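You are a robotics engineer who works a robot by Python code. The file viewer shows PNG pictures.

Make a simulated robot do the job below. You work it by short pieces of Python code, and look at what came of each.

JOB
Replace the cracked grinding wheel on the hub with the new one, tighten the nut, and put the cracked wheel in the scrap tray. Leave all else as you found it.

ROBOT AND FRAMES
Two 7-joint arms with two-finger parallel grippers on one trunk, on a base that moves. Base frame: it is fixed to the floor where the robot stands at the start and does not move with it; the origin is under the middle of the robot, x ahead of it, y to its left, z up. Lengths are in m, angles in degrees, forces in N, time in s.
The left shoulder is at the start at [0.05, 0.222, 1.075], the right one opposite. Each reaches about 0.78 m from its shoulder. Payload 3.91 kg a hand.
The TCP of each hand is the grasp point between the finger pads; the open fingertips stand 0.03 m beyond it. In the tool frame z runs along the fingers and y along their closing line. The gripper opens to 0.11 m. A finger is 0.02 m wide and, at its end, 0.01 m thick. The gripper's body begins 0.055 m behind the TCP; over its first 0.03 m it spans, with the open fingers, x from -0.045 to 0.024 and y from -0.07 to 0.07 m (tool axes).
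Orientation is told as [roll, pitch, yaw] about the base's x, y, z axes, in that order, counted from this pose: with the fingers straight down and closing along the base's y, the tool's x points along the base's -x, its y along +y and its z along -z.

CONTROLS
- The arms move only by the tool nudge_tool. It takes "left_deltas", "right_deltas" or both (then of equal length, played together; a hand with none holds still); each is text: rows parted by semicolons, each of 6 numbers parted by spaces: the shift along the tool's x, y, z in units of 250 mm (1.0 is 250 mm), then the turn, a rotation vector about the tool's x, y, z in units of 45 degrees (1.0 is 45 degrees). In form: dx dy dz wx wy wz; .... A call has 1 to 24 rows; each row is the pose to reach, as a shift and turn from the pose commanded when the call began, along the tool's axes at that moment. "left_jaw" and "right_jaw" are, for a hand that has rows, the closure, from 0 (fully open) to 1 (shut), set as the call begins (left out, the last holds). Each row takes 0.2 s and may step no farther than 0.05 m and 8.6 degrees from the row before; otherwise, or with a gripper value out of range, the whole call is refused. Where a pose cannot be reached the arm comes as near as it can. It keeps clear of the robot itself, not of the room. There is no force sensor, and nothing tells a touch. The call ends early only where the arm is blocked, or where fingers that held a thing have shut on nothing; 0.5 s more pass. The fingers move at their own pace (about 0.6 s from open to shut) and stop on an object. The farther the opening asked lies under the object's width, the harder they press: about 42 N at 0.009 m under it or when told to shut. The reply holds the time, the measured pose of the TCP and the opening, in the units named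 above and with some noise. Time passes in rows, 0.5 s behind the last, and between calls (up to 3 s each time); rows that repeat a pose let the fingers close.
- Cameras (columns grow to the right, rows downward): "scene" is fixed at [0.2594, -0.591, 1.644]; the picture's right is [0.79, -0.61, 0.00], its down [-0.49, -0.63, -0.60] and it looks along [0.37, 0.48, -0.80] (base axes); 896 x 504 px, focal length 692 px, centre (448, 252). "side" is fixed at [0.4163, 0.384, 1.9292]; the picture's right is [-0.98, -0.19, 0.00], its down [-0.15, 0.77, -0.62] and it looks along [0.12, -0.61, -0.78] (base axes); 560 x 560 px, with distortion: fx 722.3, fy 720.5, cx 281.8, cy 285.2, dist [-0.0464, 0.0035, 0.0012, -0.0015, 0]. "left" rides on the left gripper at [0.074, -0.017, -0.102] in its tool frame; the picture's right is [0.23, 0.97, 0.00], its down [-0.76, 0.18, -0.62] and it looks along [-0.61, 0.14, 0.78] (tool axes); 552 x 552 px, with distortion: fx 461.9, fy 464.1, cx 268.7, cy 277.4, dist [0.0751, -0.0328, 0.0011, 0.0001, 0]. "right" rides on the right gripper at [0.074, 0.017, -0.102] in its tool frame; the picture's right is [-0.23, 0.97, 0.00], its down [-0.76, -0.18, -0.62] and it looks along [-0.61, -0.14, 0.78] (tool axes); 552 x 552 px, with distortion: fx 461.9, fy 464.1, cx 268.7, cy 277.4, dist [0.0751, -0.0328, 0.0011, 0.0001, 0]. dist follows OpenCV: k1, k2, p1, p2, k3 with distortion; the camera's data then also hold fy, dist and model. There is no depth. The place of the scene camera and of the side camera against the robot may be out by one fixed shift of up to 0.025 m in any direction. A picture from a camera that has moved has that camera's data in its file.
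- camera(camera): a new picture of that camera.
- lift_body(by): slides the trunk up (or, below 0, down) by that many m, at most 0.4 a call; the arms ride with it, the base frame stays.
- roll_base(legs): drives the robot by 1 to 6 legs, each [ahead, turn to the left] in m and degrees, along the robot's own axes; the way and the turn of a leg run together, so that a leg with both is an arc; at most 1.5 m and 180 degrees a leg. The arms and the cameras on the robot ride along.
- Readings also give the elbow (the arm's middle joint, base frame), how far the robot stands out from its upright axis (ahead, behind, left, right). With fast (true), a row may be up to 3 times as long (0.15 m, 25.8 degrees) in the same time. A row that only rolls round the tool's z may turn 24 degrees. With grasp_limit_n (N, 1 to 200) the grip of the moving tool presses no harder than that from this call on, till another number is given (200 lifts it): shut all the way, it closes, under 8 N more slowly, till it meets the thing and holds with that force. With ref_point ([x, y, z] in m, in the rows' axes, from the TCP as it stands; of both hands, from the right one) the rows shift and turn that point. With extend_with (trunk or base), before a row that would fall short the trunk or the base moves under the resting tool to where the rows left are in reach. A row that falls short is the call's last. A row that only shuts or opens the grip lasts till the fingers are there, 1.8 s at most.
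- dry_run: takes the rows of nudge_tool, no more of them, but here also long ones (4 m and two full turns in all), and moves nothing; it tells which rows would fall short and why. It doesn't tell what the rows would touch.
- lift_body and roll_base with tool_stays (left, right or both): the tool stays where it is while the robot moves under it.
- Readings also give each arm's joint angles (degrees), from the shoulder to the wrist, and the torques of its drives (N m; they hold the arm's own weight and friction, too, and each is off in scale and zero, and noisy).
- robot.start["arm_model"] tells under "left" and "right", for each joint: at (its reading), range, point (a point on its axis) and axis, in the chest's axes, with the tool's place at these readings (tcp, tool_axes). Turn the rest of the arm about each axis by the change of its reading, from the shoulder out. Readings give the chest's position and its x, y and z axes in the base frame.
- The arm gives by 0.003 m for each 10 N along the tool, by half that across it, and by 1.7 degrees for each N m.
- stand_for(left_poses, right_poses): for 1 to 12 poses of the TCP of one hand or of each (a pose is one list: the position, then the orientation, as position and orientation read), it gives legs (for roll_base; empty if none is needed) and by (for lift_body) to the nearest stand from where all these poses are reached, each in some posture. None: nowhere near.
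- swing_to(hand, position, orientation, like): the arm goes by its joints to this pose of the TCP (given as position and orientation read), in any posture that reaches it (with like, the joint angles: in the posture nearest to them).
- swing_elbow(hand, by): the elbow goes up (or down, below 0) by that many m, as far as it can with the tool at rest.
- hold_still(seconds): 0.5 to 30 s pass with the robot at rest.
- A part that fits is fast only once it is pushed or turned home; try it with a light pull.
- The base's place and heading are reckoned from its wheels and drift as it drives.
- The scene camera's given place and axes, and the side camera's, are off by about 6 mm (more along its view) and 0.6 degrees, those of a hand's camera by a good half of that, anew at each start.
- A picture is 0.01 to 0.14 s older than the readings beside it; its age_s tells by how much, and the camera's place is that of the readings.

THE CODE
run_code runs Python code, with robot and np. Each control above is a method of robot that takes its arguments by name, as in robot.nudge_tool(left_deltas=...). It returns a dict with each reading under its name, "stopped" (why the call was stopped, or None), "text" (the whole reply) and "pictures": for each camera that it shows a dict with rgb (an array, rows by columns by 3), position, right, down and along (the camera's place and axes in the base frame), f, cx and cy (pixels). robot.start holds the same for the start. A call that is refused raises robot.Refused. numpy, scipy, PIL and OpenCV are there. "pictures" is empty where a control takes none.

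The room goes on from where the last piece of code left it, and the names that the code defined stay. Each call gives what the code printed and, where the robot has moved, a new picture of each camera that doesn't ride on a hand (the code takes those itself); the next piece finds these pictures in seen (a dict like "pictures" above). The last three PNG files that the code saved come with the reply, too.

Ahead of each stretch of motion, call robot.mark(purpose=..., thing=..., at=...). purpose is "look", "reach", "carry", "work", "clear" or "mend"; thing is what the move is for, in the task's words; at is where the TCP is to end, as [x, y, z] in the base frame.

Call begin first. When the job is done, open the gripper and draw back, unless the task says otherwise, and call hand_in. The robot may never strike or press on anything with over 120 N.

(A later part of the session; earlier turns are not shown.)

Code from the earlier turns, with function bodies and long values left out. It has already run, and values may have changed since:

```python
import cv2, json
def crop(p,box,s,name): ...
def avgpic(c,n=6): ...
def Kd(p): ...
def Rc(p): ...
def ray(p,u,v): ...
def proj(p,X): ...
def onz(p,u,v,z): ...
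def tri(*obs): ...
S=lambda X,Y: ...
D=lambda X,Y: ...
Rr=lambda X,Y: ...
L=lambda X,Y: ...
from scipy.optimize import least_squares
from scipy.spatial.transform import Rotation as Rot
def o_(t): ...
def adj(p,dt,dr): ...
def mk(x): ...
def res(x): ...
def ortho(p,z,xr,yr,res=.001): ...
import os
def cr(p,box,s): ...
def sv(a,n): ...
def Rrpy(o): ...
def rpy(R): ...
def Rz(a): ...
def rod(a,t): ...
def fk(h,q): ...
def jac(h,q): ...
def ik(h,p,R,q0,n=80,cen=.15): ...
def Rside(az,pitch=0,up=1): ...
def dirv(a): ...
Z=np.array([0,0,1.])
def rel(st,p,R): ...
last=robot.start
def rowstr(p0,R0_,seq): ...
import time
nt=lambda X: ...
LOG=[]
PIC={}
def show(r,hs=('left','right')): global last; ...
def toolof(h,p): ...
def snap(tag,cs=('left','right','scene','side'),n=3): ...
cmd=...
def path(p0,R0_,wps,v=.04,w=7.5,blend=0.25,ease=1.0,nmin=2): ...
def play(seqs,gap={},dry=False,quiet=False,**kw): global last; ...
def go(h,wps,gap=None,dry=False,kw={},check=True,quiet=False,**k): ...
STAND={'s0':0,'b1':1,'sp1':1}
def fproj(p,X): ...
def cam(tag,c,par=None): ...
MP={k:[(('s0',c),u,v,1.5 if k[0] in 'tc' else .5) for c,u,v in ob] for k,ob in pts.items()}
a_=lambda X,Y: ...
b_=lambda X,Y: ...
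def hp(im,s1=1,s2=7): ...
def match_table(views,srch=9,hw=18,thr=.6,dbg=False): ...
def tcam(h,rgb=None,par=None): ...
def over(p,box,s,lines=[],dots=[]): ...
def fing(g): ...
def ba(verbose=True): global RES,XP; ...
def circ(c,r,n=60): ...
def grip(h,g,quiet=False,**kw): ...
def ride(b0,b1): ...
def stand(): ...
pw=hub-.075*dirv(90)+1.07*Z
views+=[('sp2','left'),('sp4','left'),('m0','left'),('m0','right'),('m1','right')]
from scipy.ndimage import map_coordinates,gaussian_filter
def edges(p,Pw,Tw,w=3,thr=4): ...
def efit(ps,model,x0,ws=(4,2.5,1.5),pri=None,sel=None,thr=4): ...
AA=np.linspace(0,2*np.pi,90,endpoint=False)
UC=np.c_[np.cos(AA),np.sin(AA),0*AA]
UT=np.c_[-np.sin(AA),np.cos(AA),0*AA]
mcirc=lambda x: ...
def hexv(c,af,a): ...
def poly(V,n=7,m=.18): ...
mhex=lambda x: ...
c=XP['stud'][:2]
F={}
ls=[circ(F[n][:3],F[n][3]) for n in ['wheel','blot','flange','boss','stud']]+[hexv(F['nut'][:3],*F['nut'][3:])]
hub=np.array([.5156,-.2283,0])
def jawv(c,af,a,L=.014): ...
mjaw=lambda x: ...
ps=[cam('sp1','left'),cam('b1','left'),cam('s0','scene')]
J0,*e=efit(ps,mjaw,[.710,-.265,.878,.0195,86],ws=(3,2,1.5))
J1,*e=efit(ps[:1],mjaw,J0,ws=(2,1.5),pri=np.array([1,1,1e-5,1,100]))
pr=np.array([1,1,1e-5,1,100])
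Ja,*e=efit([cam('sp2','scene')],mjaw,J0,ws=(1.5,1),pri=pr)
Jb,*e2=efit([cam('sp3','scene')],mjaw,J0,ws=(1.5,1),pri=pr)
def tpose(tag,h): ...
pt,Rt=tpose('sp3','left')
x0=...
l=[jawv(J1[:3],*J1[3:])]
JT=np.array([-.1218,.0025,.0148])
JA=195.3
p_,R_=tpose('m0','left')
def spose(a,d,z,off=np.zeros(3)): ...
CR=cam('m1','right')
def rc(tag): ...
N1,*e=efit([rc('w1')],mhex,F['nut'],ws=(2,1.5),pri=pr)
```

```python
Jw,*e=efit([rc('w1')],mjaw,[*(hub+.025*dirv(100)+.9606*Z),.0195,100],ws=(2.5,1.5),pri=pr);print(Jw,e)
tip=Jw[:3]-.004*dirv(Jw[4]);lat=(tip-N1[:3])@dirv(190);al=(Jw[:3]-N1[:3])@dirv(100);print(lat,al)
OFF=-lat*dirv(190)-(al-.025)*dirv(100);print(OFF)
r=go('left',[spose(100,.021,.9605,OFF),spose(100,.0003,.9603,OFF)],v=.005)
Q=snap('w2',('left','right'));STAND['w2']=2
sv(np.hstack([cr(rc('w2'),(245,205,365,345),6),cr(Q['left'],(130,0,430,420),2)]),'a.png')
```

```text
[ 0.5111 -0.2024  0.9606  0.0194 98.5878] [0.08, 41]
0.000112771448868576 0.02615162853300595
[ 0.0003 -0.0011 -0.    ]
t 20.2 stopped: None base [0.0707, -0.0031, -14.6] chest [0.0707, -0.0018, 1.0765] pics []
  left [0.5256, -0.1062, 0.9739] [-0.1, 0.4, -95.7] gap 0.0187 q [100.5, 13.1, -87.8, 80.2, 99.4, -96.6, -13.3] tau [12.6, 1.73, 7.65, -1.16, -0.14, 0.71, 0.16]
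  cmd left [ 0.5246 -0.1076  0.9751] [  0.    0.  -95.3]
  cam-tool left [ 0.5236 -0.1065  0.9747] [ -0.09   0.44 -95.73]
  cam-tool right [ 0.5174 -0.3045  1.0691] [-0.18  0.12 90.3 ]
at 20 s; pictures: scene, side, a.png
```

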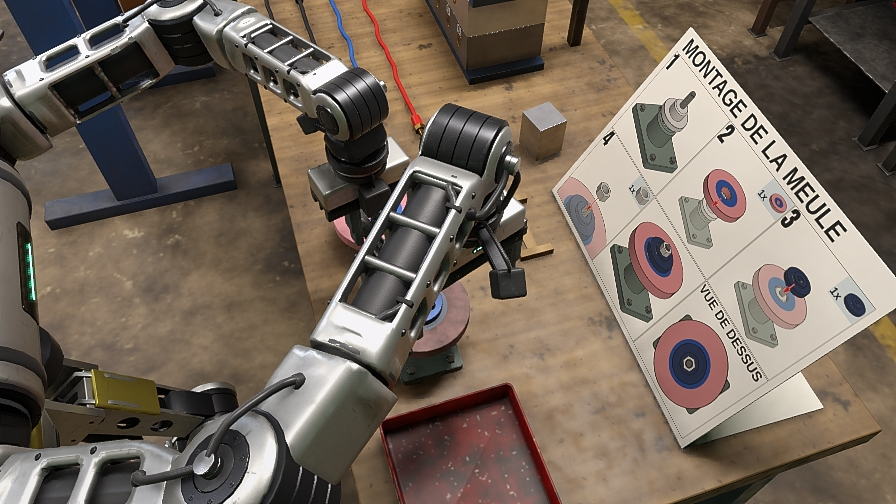

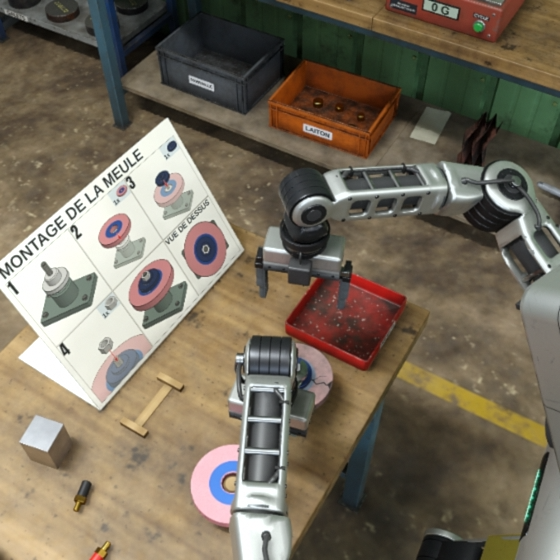

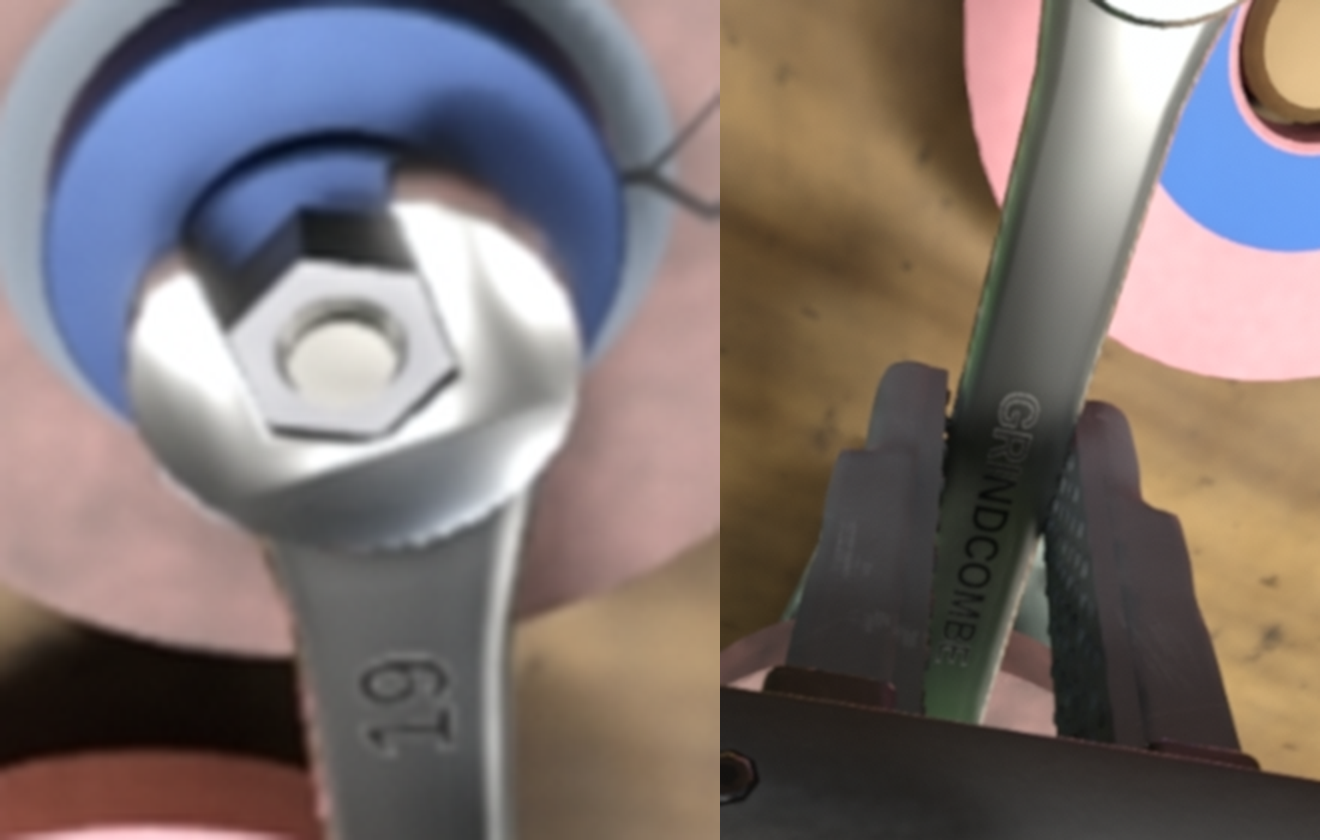

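```python
def wrench_(h,r,r0):
    J=jac(h,r[h+'_joint angles']);d=np.array(r[h+'_joint torques'])-r0[h+'_joint torques'];W=1/np.array([.6,.6,.4,.3,.12,.12,.08])
    A=np.vstack([J.T*W[:,None],np.diag([1/100]*3+[1/1.]*3)]);f=np.linalg.lstsq(A,np.r_[d*W,np.zeros(6)],rcond=None)[0];B=Rz(r['robot x, y, heading'][2])
    return (B@f[:3]).round(1),(B@f[3:]).round(2)
def arc(a0,a1,step,d=.0003,z=.9603,off=None):
    n=max(1,int(np.ceil(abs(a1-a0)/step)));return [spose(a,d,z,OFF if off is None else off) for a in np.linspace(a0,a1,n+1)[1:]]
rfree=LOG[-2]
robot.mark(purpose='work',thing='nut',at=[float(v) for v in spose(140,0,.96)[0]])
r=play({'left':arc(100,106.5,1.7)});print(wrench_('left',r,rfree))
Q=snap('w3',('left','right'))
sv(np.hstack([cr(rc('w3'),(245,205,385,345),6),cr(Q['left'],(130,0,430,420),2)]),'a.png')
```

```text
t 21.3 stopped: None base [0.0707, -0.0031, -14.6] chest [0.0707, -0.0018, 1.0765] pics []
  left [0.5114, -0.1066, 0.9732] [0.1, 0.4, -89.1] gap 0.0187 q [100.7, 13.8, -87.6, 83.8, 99.7, -96.2, -3.9] tau [13.79, 0.69, 8.63, -0.87, 0.18, 0.47, 0.14]
  cmd left [ 0.5108 -0.1074  0.9751] [  0.    0.  -88.8]
(array([ 0.7, -4.7,  2.3]), array([0.38, 0.22, 0.19]))
  cam-tool left [ 0.5112 -0.1062  0.9736] [  0.09   0.31 -89.17]
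  cam-tool right [ 0.5174 -0.3044  1.069 ] [-0.17  0.12 90.3 ]
at 21 s; pictures: scene, side, a.png
```

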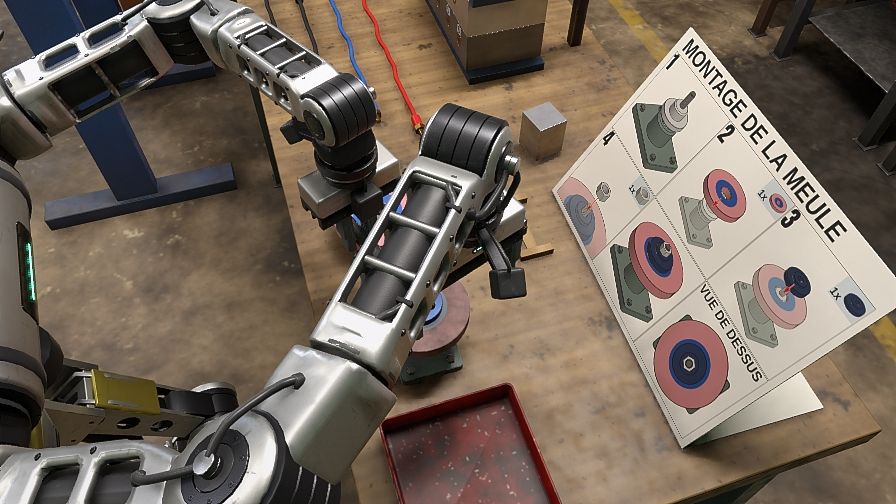

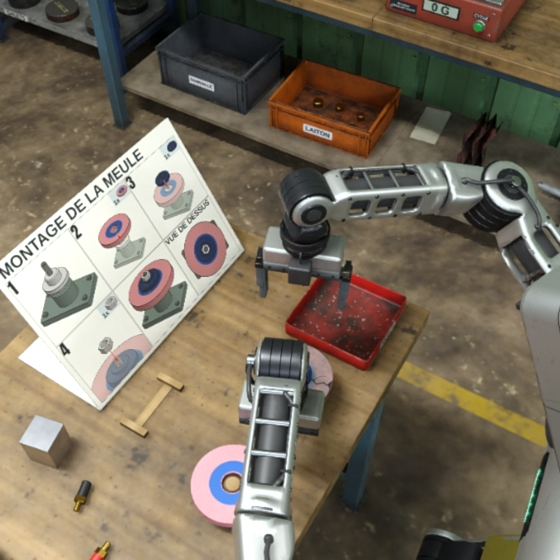

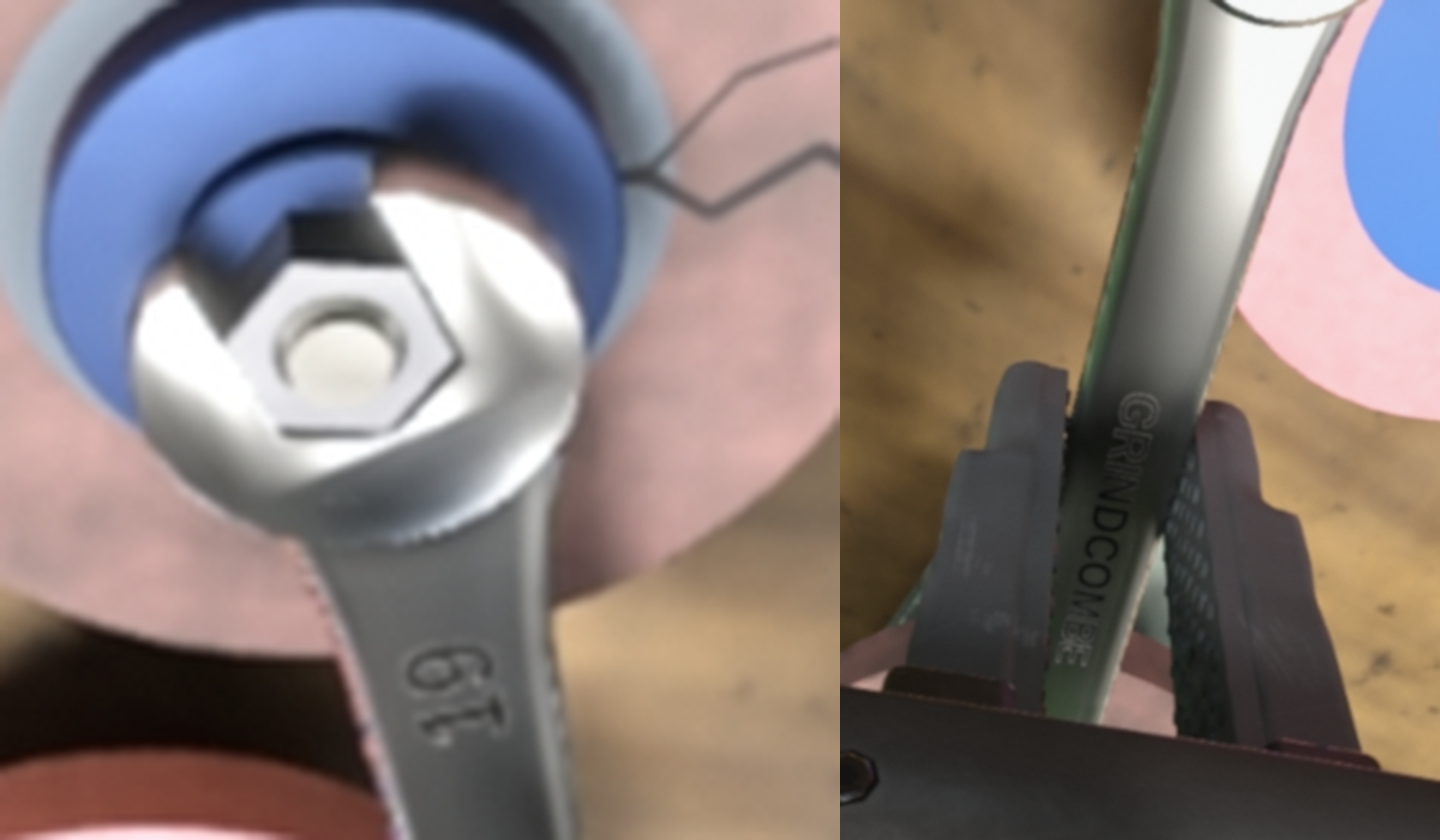

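```python
print(play({'left':arc(106.5,160,5)},dry=True))
r=play({'left':arc(106.5,116,2.4)});f=wrench_('left',r,rfree);print(f)
if not r['stopped'] and np.linalg.norm(f[0])<20 and 'every' in play({'left':arc(116,160,4)},dry=True):
    r=play({'left':arc(116,160,4,z=.9605)});print(wrench_('left',r,rfree))
Q=snap('w4',('left','right'))
sv(np.hstack([cr(rc('w4'),(245,205,385,345),6),cr(Q['left'],(130,0,430,420),2)]),'a.png')
```

```text
every row is in reach
t 22.5 stopped: None base [0.0707, -0.003, -14.6] chest [0.0712, -0.0027, 1.077] pics []
  left [0.4903, -0.1079, 0.9735] [0.1, 0.5, -79.5] gap 0.0187 q [101.1, 13.6, -87.5, 87.6, 100.5, -96.0, 9.9] tau [13.02, 1.12, 8.09, -1.65, -0.32, 1.11, 0.21]
  cmd left [ 0.4907 -0.1099  0.9751] [  0.    0.  -79.3]
(array([ 3.4, -6.5, -0.7]), array([0.11, 0.26, 0.26]))
t 25.3 stopped: None base [0.0707, -0.0031, -14.6] chest [0.0712, -0.0028, 1.0772] pics []
  left [0.4133, -0.1599, 0.9737] [0.0, 0.3, -35.3] gap 0.0187 q [104.7, 3.3, -89.2, 90.2, 104.9, -91.8, 66.6] tau [11.76, 2.65, 7.03, -2.28, -0.55, 0.35, 0.02]
  cmd left [ 0.4148 -0.161   0.9753] [  0.    0.  -35.3]
(array([ 5.8, -4.6, -2.3]), array([0.36, 0.59, 0.07]))
  cam-tool left [ 0.4137 -0.1603  0.9749] [  0.12   0.34 -35.27]
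  cam-tool right [ 0.5179 -0.306   1.0697] [-0.23  0.25 90.22]
at 25 s; pictures: scene, side, a.png
```

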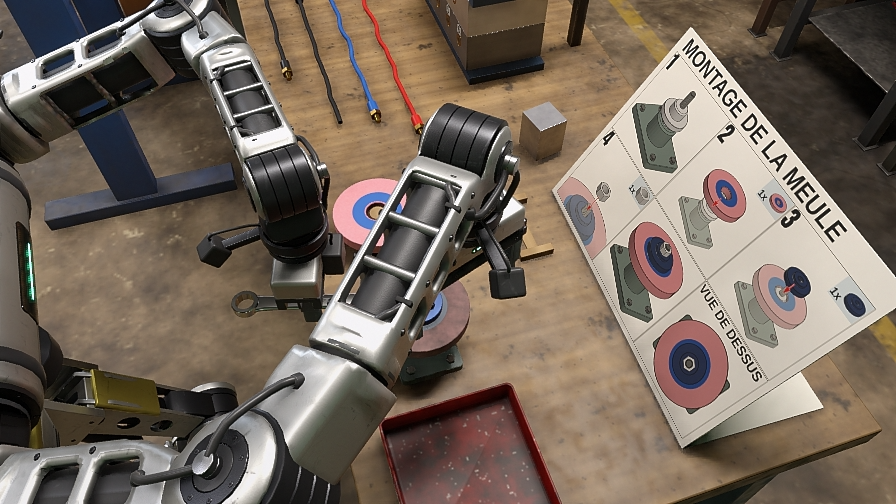

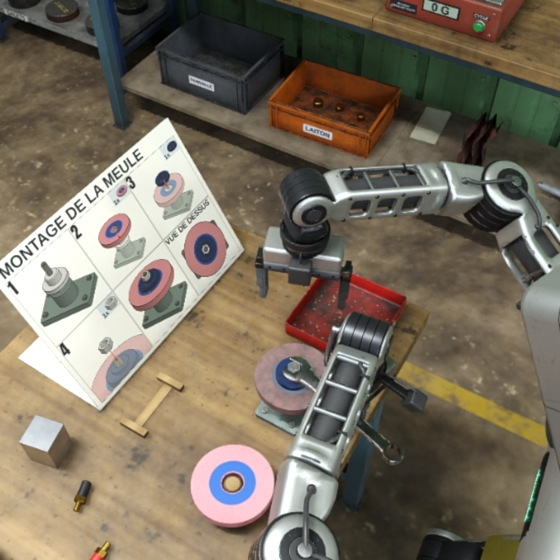

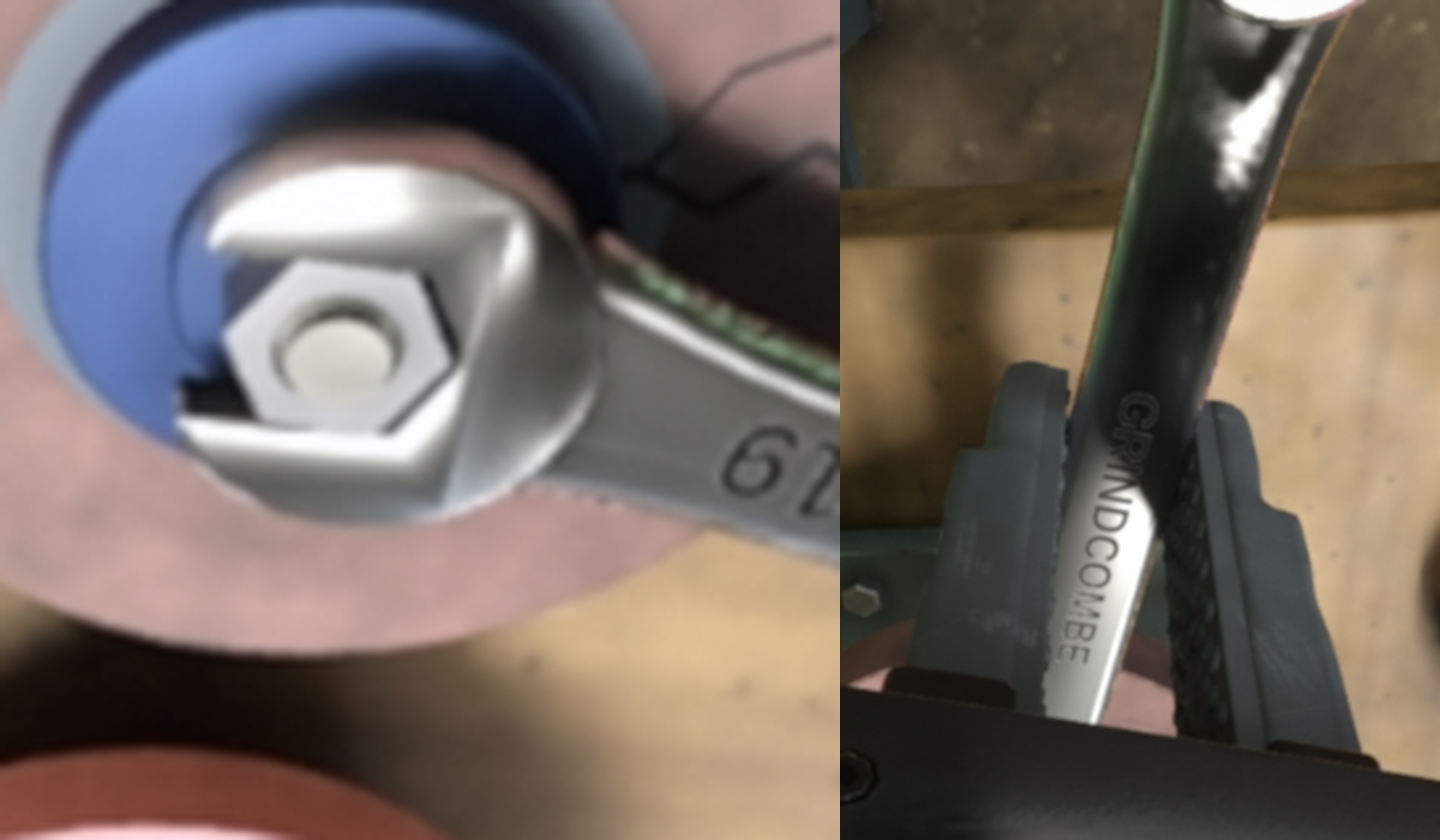

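```python
N2,*e=efit([rc('w4')],mhex,N1-[0,0,0,0,2],ws=(1.5,1),pri=pr);print(N2,e)
PARK=hub+.27*dirv(66)+1.075*Z
sl=path(*cmd['left'],[(*spose(158.5,.028,.961,OFF),.011),(spose(158.5,.036,1.0,OFF)[0]+[0,.02,0],None),(PARK,Rrpy([0,0,-153]))],w=8.3,ease=.7)
sr=path(*cmd['right'],[(pw+[0,.012,0],Rrpy([0,0,10])),(hub+1.008*Z,Rrpy([0,0,-82]))],w=8.2,ease=.7)
print(len(sl),len(sr));t=play({'left':sl,'right':sr},dry=True);print(t)
def keypts(h,p,R):
    k=[[0,0,.03],[0,0,-.06],[0,.055,-.07],[0,-.055,-.07],[-.045,0,-.08],[.1,0,-.11],[0,0,-.19]]
    if h=='left': k+=[[-.136,0,.018],[-.07,0,.018],[.095,0,.018]]
    return p+np.array(k)@R.T
n=max(len(sl),len(sr));dm=[np.linalg.norm(keypts('left',*sl[min(i,len(sl)-1)])[:,None]-keypts('right',*sr[min(i,len(sr)-1)]),axis=2).min() for i in range(n)];print(np.round(dm,3))
if 'every' in t and min(dm)>.06:
    robot.mark(purpose='reach',thing='nut',at=[.5156,-.2283,.982])
    r=play({'left':sl,'right':sr},{'right':.036})
    Q=snap('n1');STAND['n1']=2
    N3,*e=efit([cam('n1','right')],mhex,[*hub[:2],.9607,.0192,38],ws=(5,3,1.5),pri=pr);print(N3,e)
    sv(np.hstack([over(cam('n1','right'),(140,30,440,330),3,[hexv(N3[:3],*N3[3:])]),cr(Q['left'],(0,0,552,450),2)]),'a.png')
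```

```text
[ 0.5162 -0.2277  0.9604  0.0201 39.8238] [0.2, 39]
20 23
every row is in reach
[0.106 0.107 0.109 0.106 0.102 0.096 0.091 0.089 0.09  0.093 0.097 0.101
 0.109 0.115 0.12  0.13  0.143 0.144 0.143 0.134 0.12  0.109 0.105]
t 30.4 stopped: None base [0.0707, -0.0031, -14.6] chest [0.0717, -0.0032, 1.0773] pics []
  left [0.6267, 0.0191, 1.0763] [-0.1, 0.1, -152.8] gap 0.0187 q [110.3, 23.8, -87.7, 62.4, 101.9, -107.9, -97.4] tau [14.08, 0.59, 6.34, -0.67, 0.14, -0.16, -0.02]
  right [0.5157, -0.227, 1.0075] [-0.1, -0.1, -82.0] gap 0.0362 q [127.6, 19.3, -124.2, 81.9, 128.5, -78.9, 115.0] tau [11.67, 0.86, 4.75, -3.81, 0.01, 0.05, 0.0]
  cmd left [0.6254 0.0184 1.075 ] [   0.    0. -153.]
  cmd right [ 0.5156 -0.2283  1.008 ] [  0.   0. -82.]
  cam-tool left [0.6256 0.0184 1.0764] [  -0.13    0.18 -152.86]
  cam-tool right [ 0.5163 -0.2266  1.0067] [ -0.25  -0.09 -81.9 ]
[ 0.5158 -0.2285  0.9607  0.0191 39.2578] [0.08, 47]
at 30 s; pictures: scene, side
```

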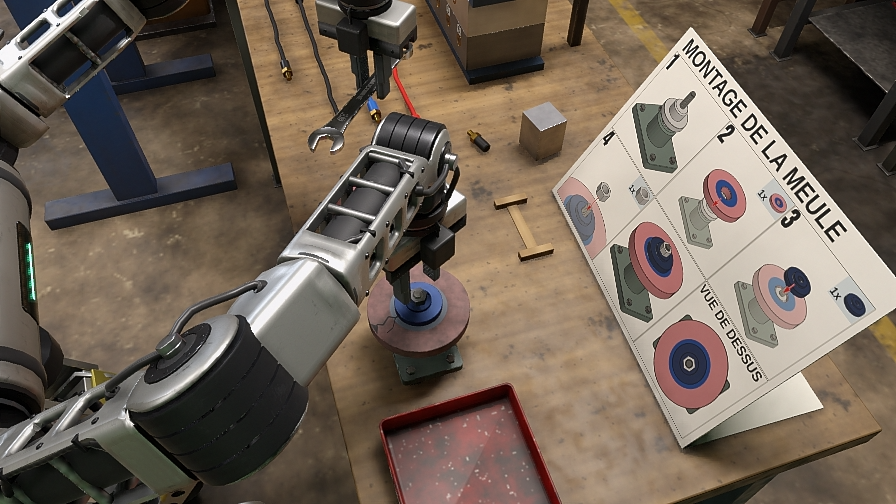

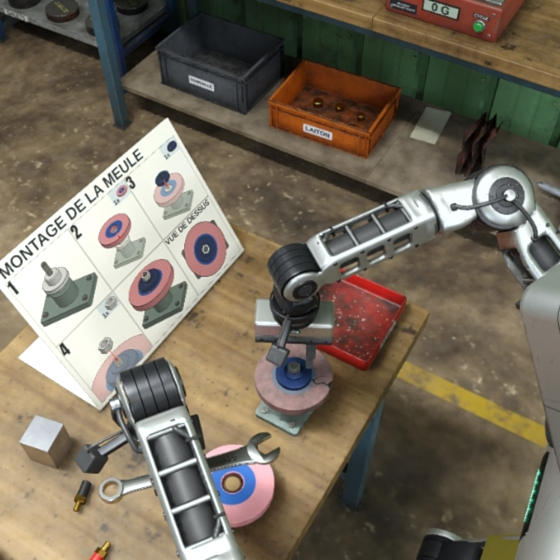

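```python
pt,Rt=tpose('n1','right');print(pt,N3[:3]-pt,Rt.T@(N3[:3]-pt))
sv(np.hstack([over(cam('n1','right'),(140,30,440,330),3,[hexv(N3[:3],*N3[3:])]),cr(Q['left'],(0,0,552,450),2)]),'b.png')
```

```text
[ 0.5163 -0.2266  1.0067] [-0.0005 -0.0019 -0.046 ] [-0.0017 -0.0005  0.046 ]
at 30 s; pictures: none, as the robot has not moved
```

```python
print(os.getcwd(),[(f,os.path.getsize(f),round(time.time()-os.path.getmtime(f))) for f in os.listdir('.')])
```

```text
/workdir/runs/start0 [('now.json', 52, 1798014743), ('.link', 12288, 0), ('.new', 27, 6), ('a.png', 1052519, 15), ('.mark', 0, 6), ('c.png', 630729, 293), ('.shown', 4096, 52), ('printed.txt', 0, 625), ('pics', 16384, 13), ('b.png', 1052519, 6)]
at 30 s; pictures: none, as the robot has not moved
```

View /workdir/runs/start0/b.png

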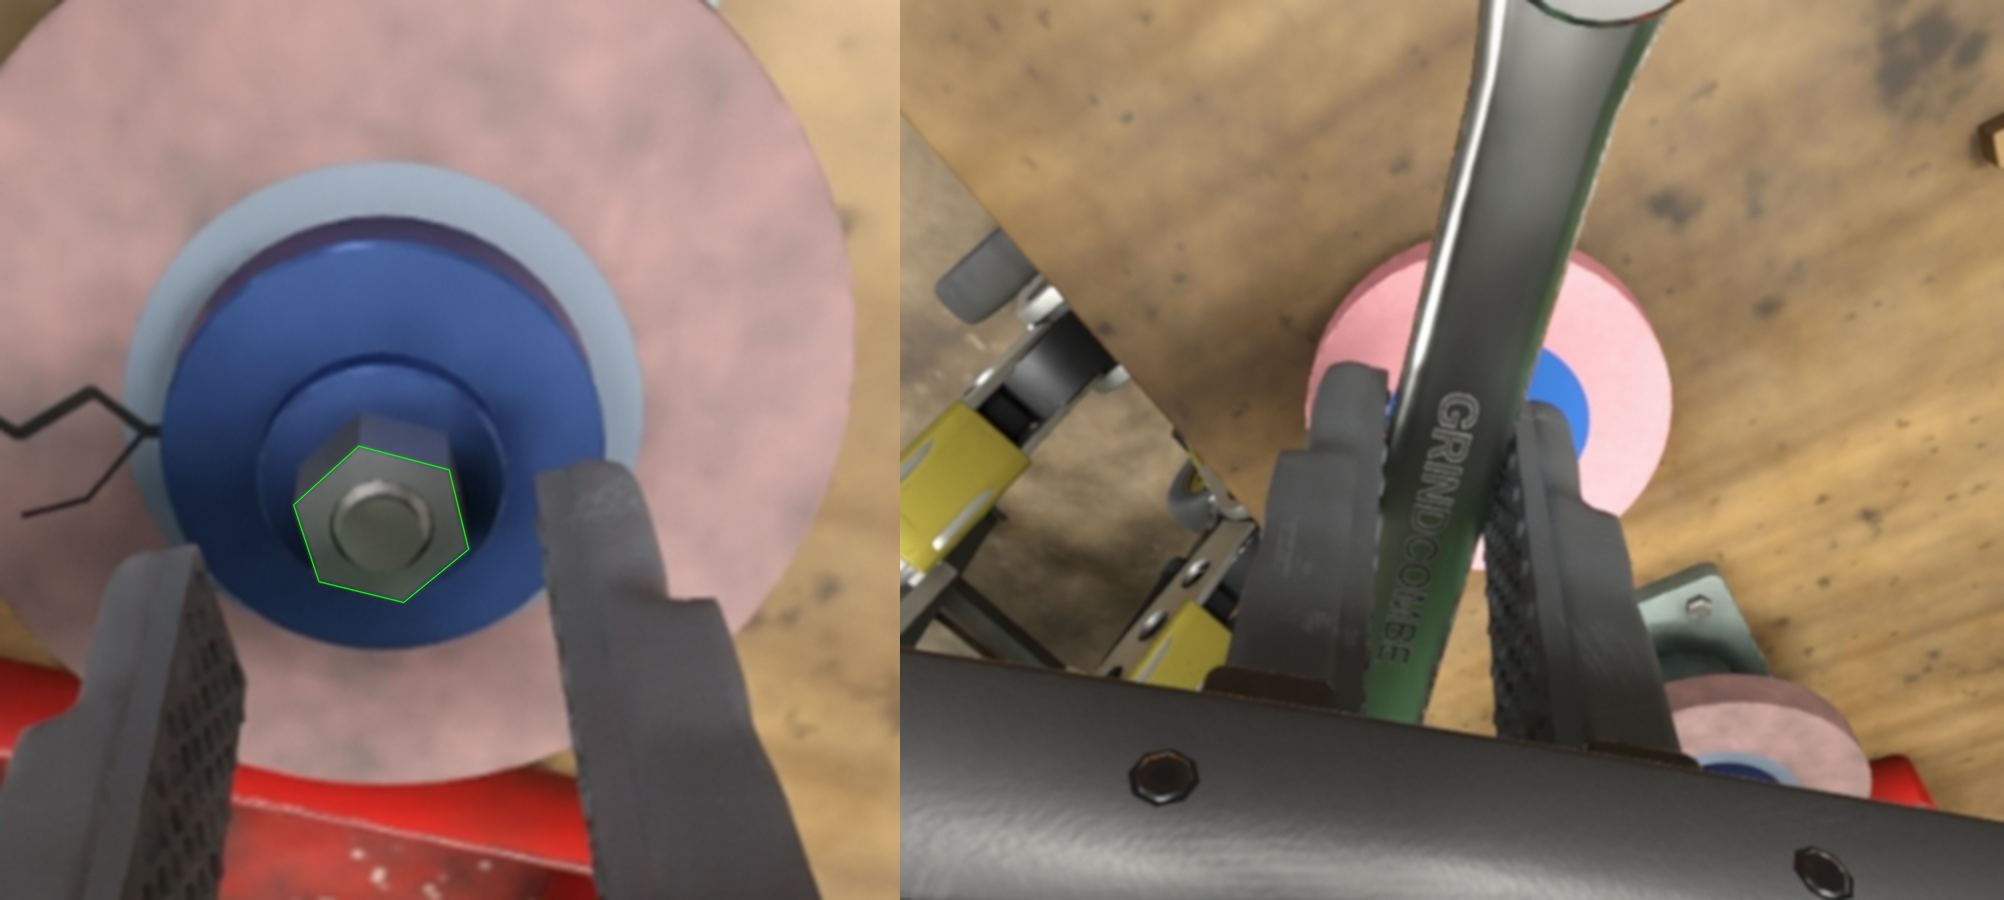

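```python
cmd['right']=(np.array([.5161,-.2264,1.0067]),cmd['right'][1])
yaw=-80.7;zc=.9828
r=go('right',[(hub+zc*Z,Rrpy([0,0,yaw]))],v=.015)
def nutfit(tag,z0,a0=0):
    # nut in the tool frame, size held at 19.1 mm
    p=tcam('right',PIC[tag]['right']['rgb']);best=None
    for dz in(-.002,0,.002):
        x,m,n=efit([p],lambda x:poly(hexv(x[:3],x[3],x[4]),12),[0,0,z0+dz,.0191,a0],ws=(4,2.5,1.5),pri=np.array([.002,.002,.002,1e-5,10]),thr=2.5)
        if best is None or m/n<best[1]/best[2]: best=(x,m,n)
    x=best[0];return best,over(p,(195,165,345,315),4,[hexv(x[:3],*x[3:])])
Q=snap('n2',('right',));STAND['n2']=2;b,i1=nutfit('n2',.022);print(b)
if np.linalg.norm(b[0][:2])<.0012:
    robot.mark(purpose='work',thing='nut',at=[.5156,-.2283,.996])
    r=grip('right',0)
    def roll(a0,a1,z0,z1,c=None,step=23):
        n=int(np.ceil(abs(a1-a0)/step));c=hub if c is None else c
        return [(c+(z0+(z1-z0)*k/n)*Z,Rrpy([0,0,a0+(a1-a0)*k/n])) for k in range(1,n+1)]
    try: r=play({'right':roll(yaw,yaw+278,zc,zc+.00135)});zc+=.00135
    except robot.Refused as e: print(e);r=play({'right':roll(yaw,yaw+278,zc,zc)})
    yaw+=278
    Q=snap('n3',('right','scene'));STAND['n3']=2;b,i2=nutfit('n3',.022);print(b)
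    sv(np.hstack([i1,i2,cr(Q['scene'],(390,265,450,325),10)]),'a.png')
```

```text
t 31.6 stopped: None base [0.0707, -0.0031, -14.6] chest [0.0717, -0.0032, 1.0773] pics []
  right [0.517, -0.2288, 0.984] [-0.3, 0.0, -80.8] gap 0.0362 q [125.4, 20.0, -124.8, 83.7, 126.4, -76.2, 114.9] tau [12.23, 1.16, 4.69, -3.42, -0.05, 0.14, 0.02]
  cmd right [ 0.5156 -0.2283  0.9828] [  0.    0.  -80.7]
  cam-tool right [ 0.5165 -0.2294  0.9834] [ -0.16  -0.06 -80.76]
(array([ 0.0003, -0.0001,  0.0228,  0.0191,  0.0689]), 0.09, 77)
t 32.2 stopped: None base [0.0707, -0.0031, -14.6] chest [0.0717, -0.0032, 1.0773] pics []
  right [0.5171, -0.229, 0.9839] [-0.2, 0.0, -80.8] gap 0.0182 q [125.4, 20.0, -124.8, 83.7, 126.3, -76.1, 114.9] tau [12.25, 0.4, 4.65, -3.73, 0.14, -0.02, 0.03]
  cmd right [ 0.5156 -0.2283  0.9828] [  0.    0.  -80.7]
t 35.3 stopped: None base [0.0707, -0.0031, -14.6] chest [0.0708, -0.0016, 1.0751] pics []
  right [0.514, -0.2288, 0.9854] [-0.3, -0.1, -162.2] gap 0.0182 q [105.7, 26.8, -94.1, 84.0, 103.8, -94.4, -155.1] tau [13.28, 2.76, 6.1, -1.86, -0.62, -0.24, 0.01]
  cmd right [ 0.5156 -0.2283  0.9841] [   0.     0.  -162.7]
  cam-tool right [ 0.5154 -0.2292  0.9836] [  -0.28   -0.12 -161.96]
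(array([ 0.0002, -0.0002,  0.0231,  0.0191, -0.1116]), 0.06, 61)
at 35 s; pictures: scene, side, a.png
```

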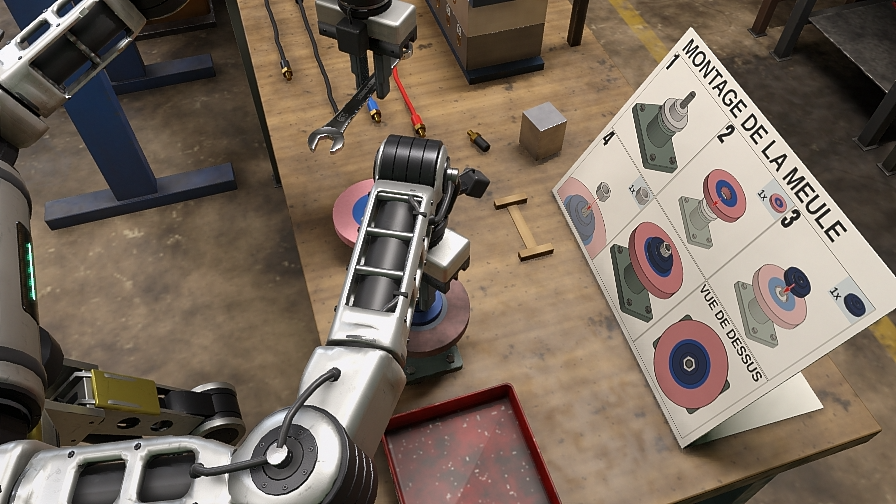

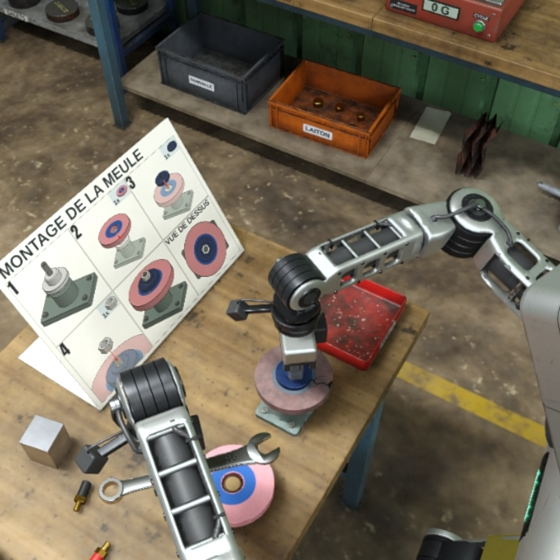

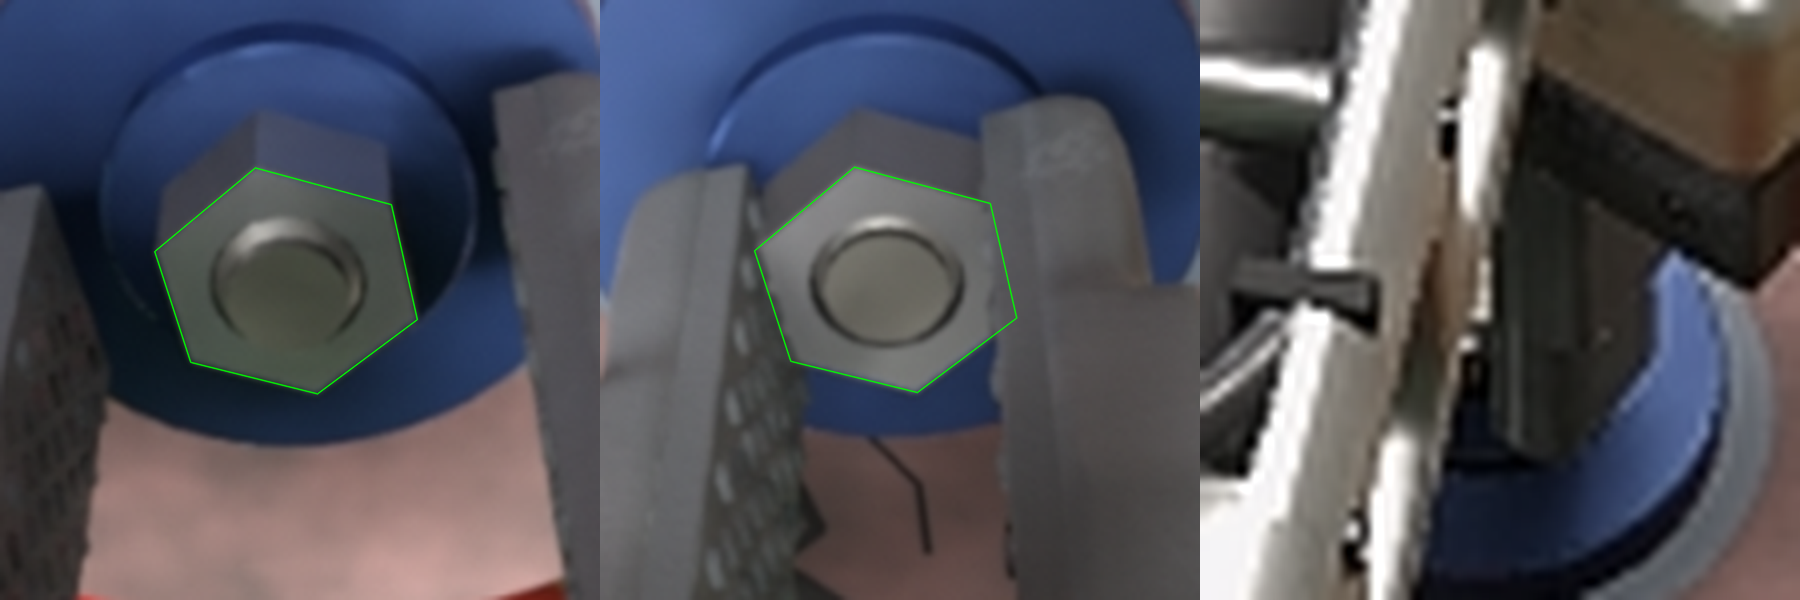

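```python
def fmask(g):
    m=np.zeros((552,552),'u1');p=tcam('right')
    for s_ in(1,-1):
        B=np.array([[x,s_*y,z] for x in(-.0115,.0115) for y,z in((g/2-.001,.031),(g/2+.011,.031),(g/2+.018,.01),(g/2+.018,-.045),(g/2-.001,-.045))])
        cv2.fillConvexPoly(m,cv2.convexHull(fproj(p,B).astype('i4')),1)
    cv2.fillConvexPoly(m,np.array([[0,418],[552,338],[552,552],[0,552]]),1);return m
def selg(g):
    m=fmask(g);return lambda i,e:m[np.clip(e[:,1].astype(int),0,551),np.clip(e[:,0].astype(int),0,551)]==0
def stack(tag,z0,g):
    p=tcam('right',PIC[tag]['right']['rgb'])
    x,m,n=efit([p],lambda x:(x[:3]+.0349*UC,UT),[0,0,z0],ws=(5,3,1.5),pri=np.array([.0003,.0003,1]),sel=selg(g));return x,m,n
print(stack('n2',.047,.036),stack('n3',.048,.018))
turns=58+278
def rollE(a0,a1,z0,z1,c=None):
    c=hub if c is None else c;n=int(np.ceil((abs(a1-a0)-10)/23.5));f=np.r_[0,np.linspace(10/abs(a1-a0),1,n+1)]
    return [(c+(z0+(z1-z0)*k)*Z,Rrpy([0,0,a0+(a1-a0)*k])) for k in f]
K=3
def unscrew(pull=.0015):
    global zc,turns,K
    zn=.9828+(turns-58)/360*.00175
    r=play({'right':rollE(yaw,yaw-300,zc,zn)},{'right':.032},quiet=True)
    K+=1;ta='n%d'%K;PIC[ta]={'right':avgpic('right',2)};b,i1=nutfit(ta,.023);print('open',b,stack(ta,zn-.936,.032),r['right_joint angles'][6],r['stopped'])
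    if r['stopped'] or np.linalg.norm(b[0][:2])>.002 or abs(b[0][4])>12: return i1,None
    zc=zn+300/360*.00175+pull
    r=play({'right':rollE(yaw-300,yaw,zn,zc)},{'right':0},quiet=True);turns+=300
    K+=1;ta='n%d'%K;PIC[ta]={'right':avgpic('right',2)};b,i2=nutfit(ta,.023);s_=stack(ta,zc-.937,.018)
    print('shut',turns,b,s_,'nut top over wheel',round(s_[0][2]-b[0][2],4),'cmd',round(zc-.936,4),r['right_finger_gap'],r['right_joint torques'],r['stopped'],r['clock'])
    return i1,i2
ims=unscrew();sv(np.hstack([i for i in ims if i is not None]),'a.png')
```

```text
(array([ 0.0002, -0.0001,  0.0474]), 0.23, 60) (array([ 0.0003, -0.0001,  0.0489]), 0.13, 59)
open (array([ 0.0002, -0.0008,  0.0228,  0.0191, -0.4225]), 0.09, 77) (array([ 0.0002, -0.0007,  0.0487]), 0.26, 64) 137.3 None
shut 636 (array([-0.0001, -0.0002,  0.0237,  0.0191, -0.4481]), 0.07, 61) (array([ 0.0001, -0.0001,  0.0508]), 0.14, 59) nut top over wheel 0.027 cmd 0.0511 0.0181 [14.04, 2.55, 5.81, -2.32, -0.87, -0.39, 0.02] None 42.7
at 43 s; pictures: scene, side, a.png
```

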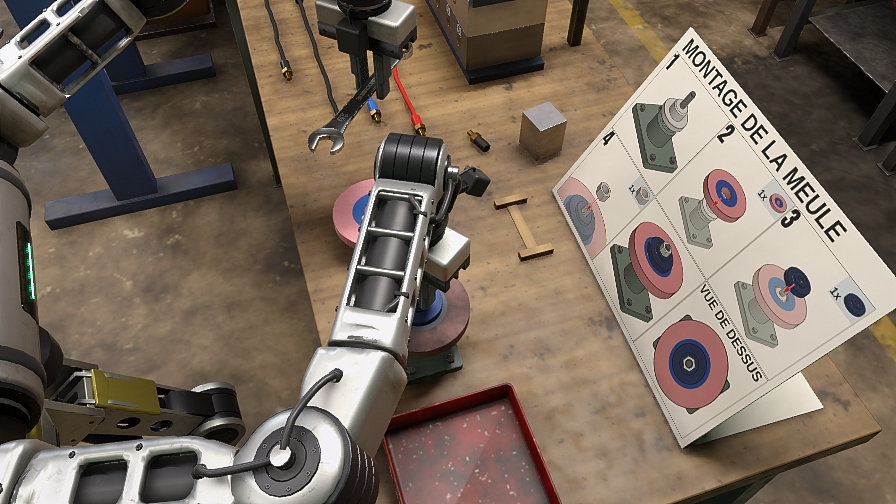

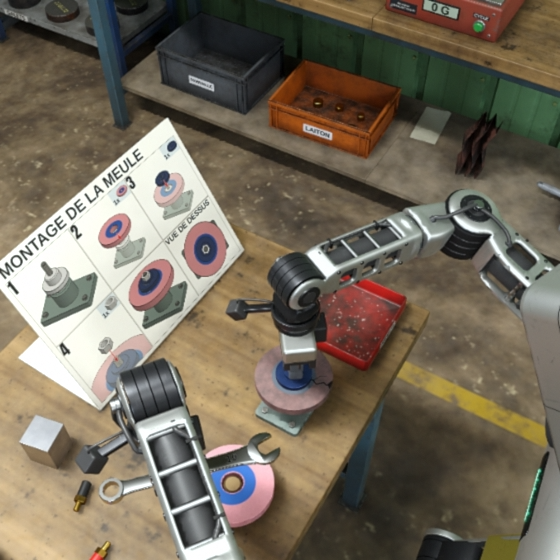

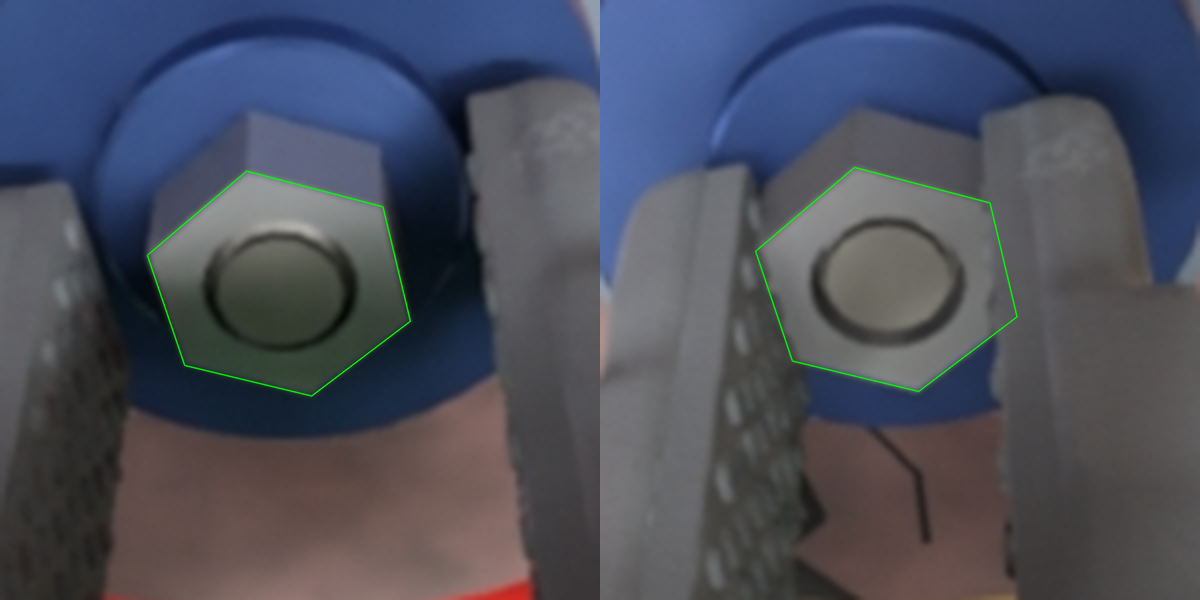

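```python
out=[]
for i in range(3):
    i1,i2=unscrew(.0025);out.append(np.vstack([i1,i1 if i2 is None else i2]))
    if i2 is None or last['stopped']: break
    lag=zc-.936+.0007-stack('n%d'%K,zc-.937,.018)[0][2];print('lag',lag)
    if lag<.001: break
sv(np.hstack(out),'a.png')
```

```text
open (array([-0.0003, -0.0003,  0.0233,  0.0191, -0.7849]), 0.09, 77) (array([-0.0002, -0.0004,  0.0502]), 0.21, 65) 137.9 None
shut 936 (array([-0.0001, -0.0003,  0.0234,  0.0191, -0.5297]), 0.09, 63) (array([ 0.0004, -0.0002,  0.0516]), 0.18, 64) nut top over wheel 0.0281 cmd 0.0536 0.0179 [15.29, 4.46, 6.76, -2.54, -1.09, -0.45, -0.01] None 50.0
lag 0.0026749074692382357
open (array([ 0.001 ,  0.001 ,  0.0222,  0.0191, -0.3327]), 0.09, 77) (array([0.0009, 0.001 , 0.0511]), 0.28, 65) 138.0 None
shut 1236 (array([ 0.0009, -0.0003,  0.0235,  0.0191, -0.4971]), 0.08, 62) (array([ 0.0015, -0.0001,  0.053 ]), 0.14, 63) nut top over wheel 0.0295 cmd 0.055 0.018 [14.99, 1.96, 7.37, -2.41, -0.88, 0.43, 0.02] None 57.4
lag 0.0027172035643755824
open (array([ 0.0008,  0.0004,  0.0232,  0.0191, -0.3814]), 0.09, 77) (array([0.0008, 0.0005, 0.0534]), 0.2, 66) 138.1 None
shut 1536 (array([ 0.    , -0.0003,  0.0239,  0.0191, -0.9307]), 0.1, 64) (array([ 0.0004, -0.0008,  0.0575]), 0.17, 62) nut top over wheel 0.0336 cmd 0.0565 0.0181 [12.58, 1.55, 5.59, -1.31, -0.24, -0.07, 0.01] None 64.8
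lag -0.00028041123392615053
at 65 s; pictures: scene, side, a.png
```

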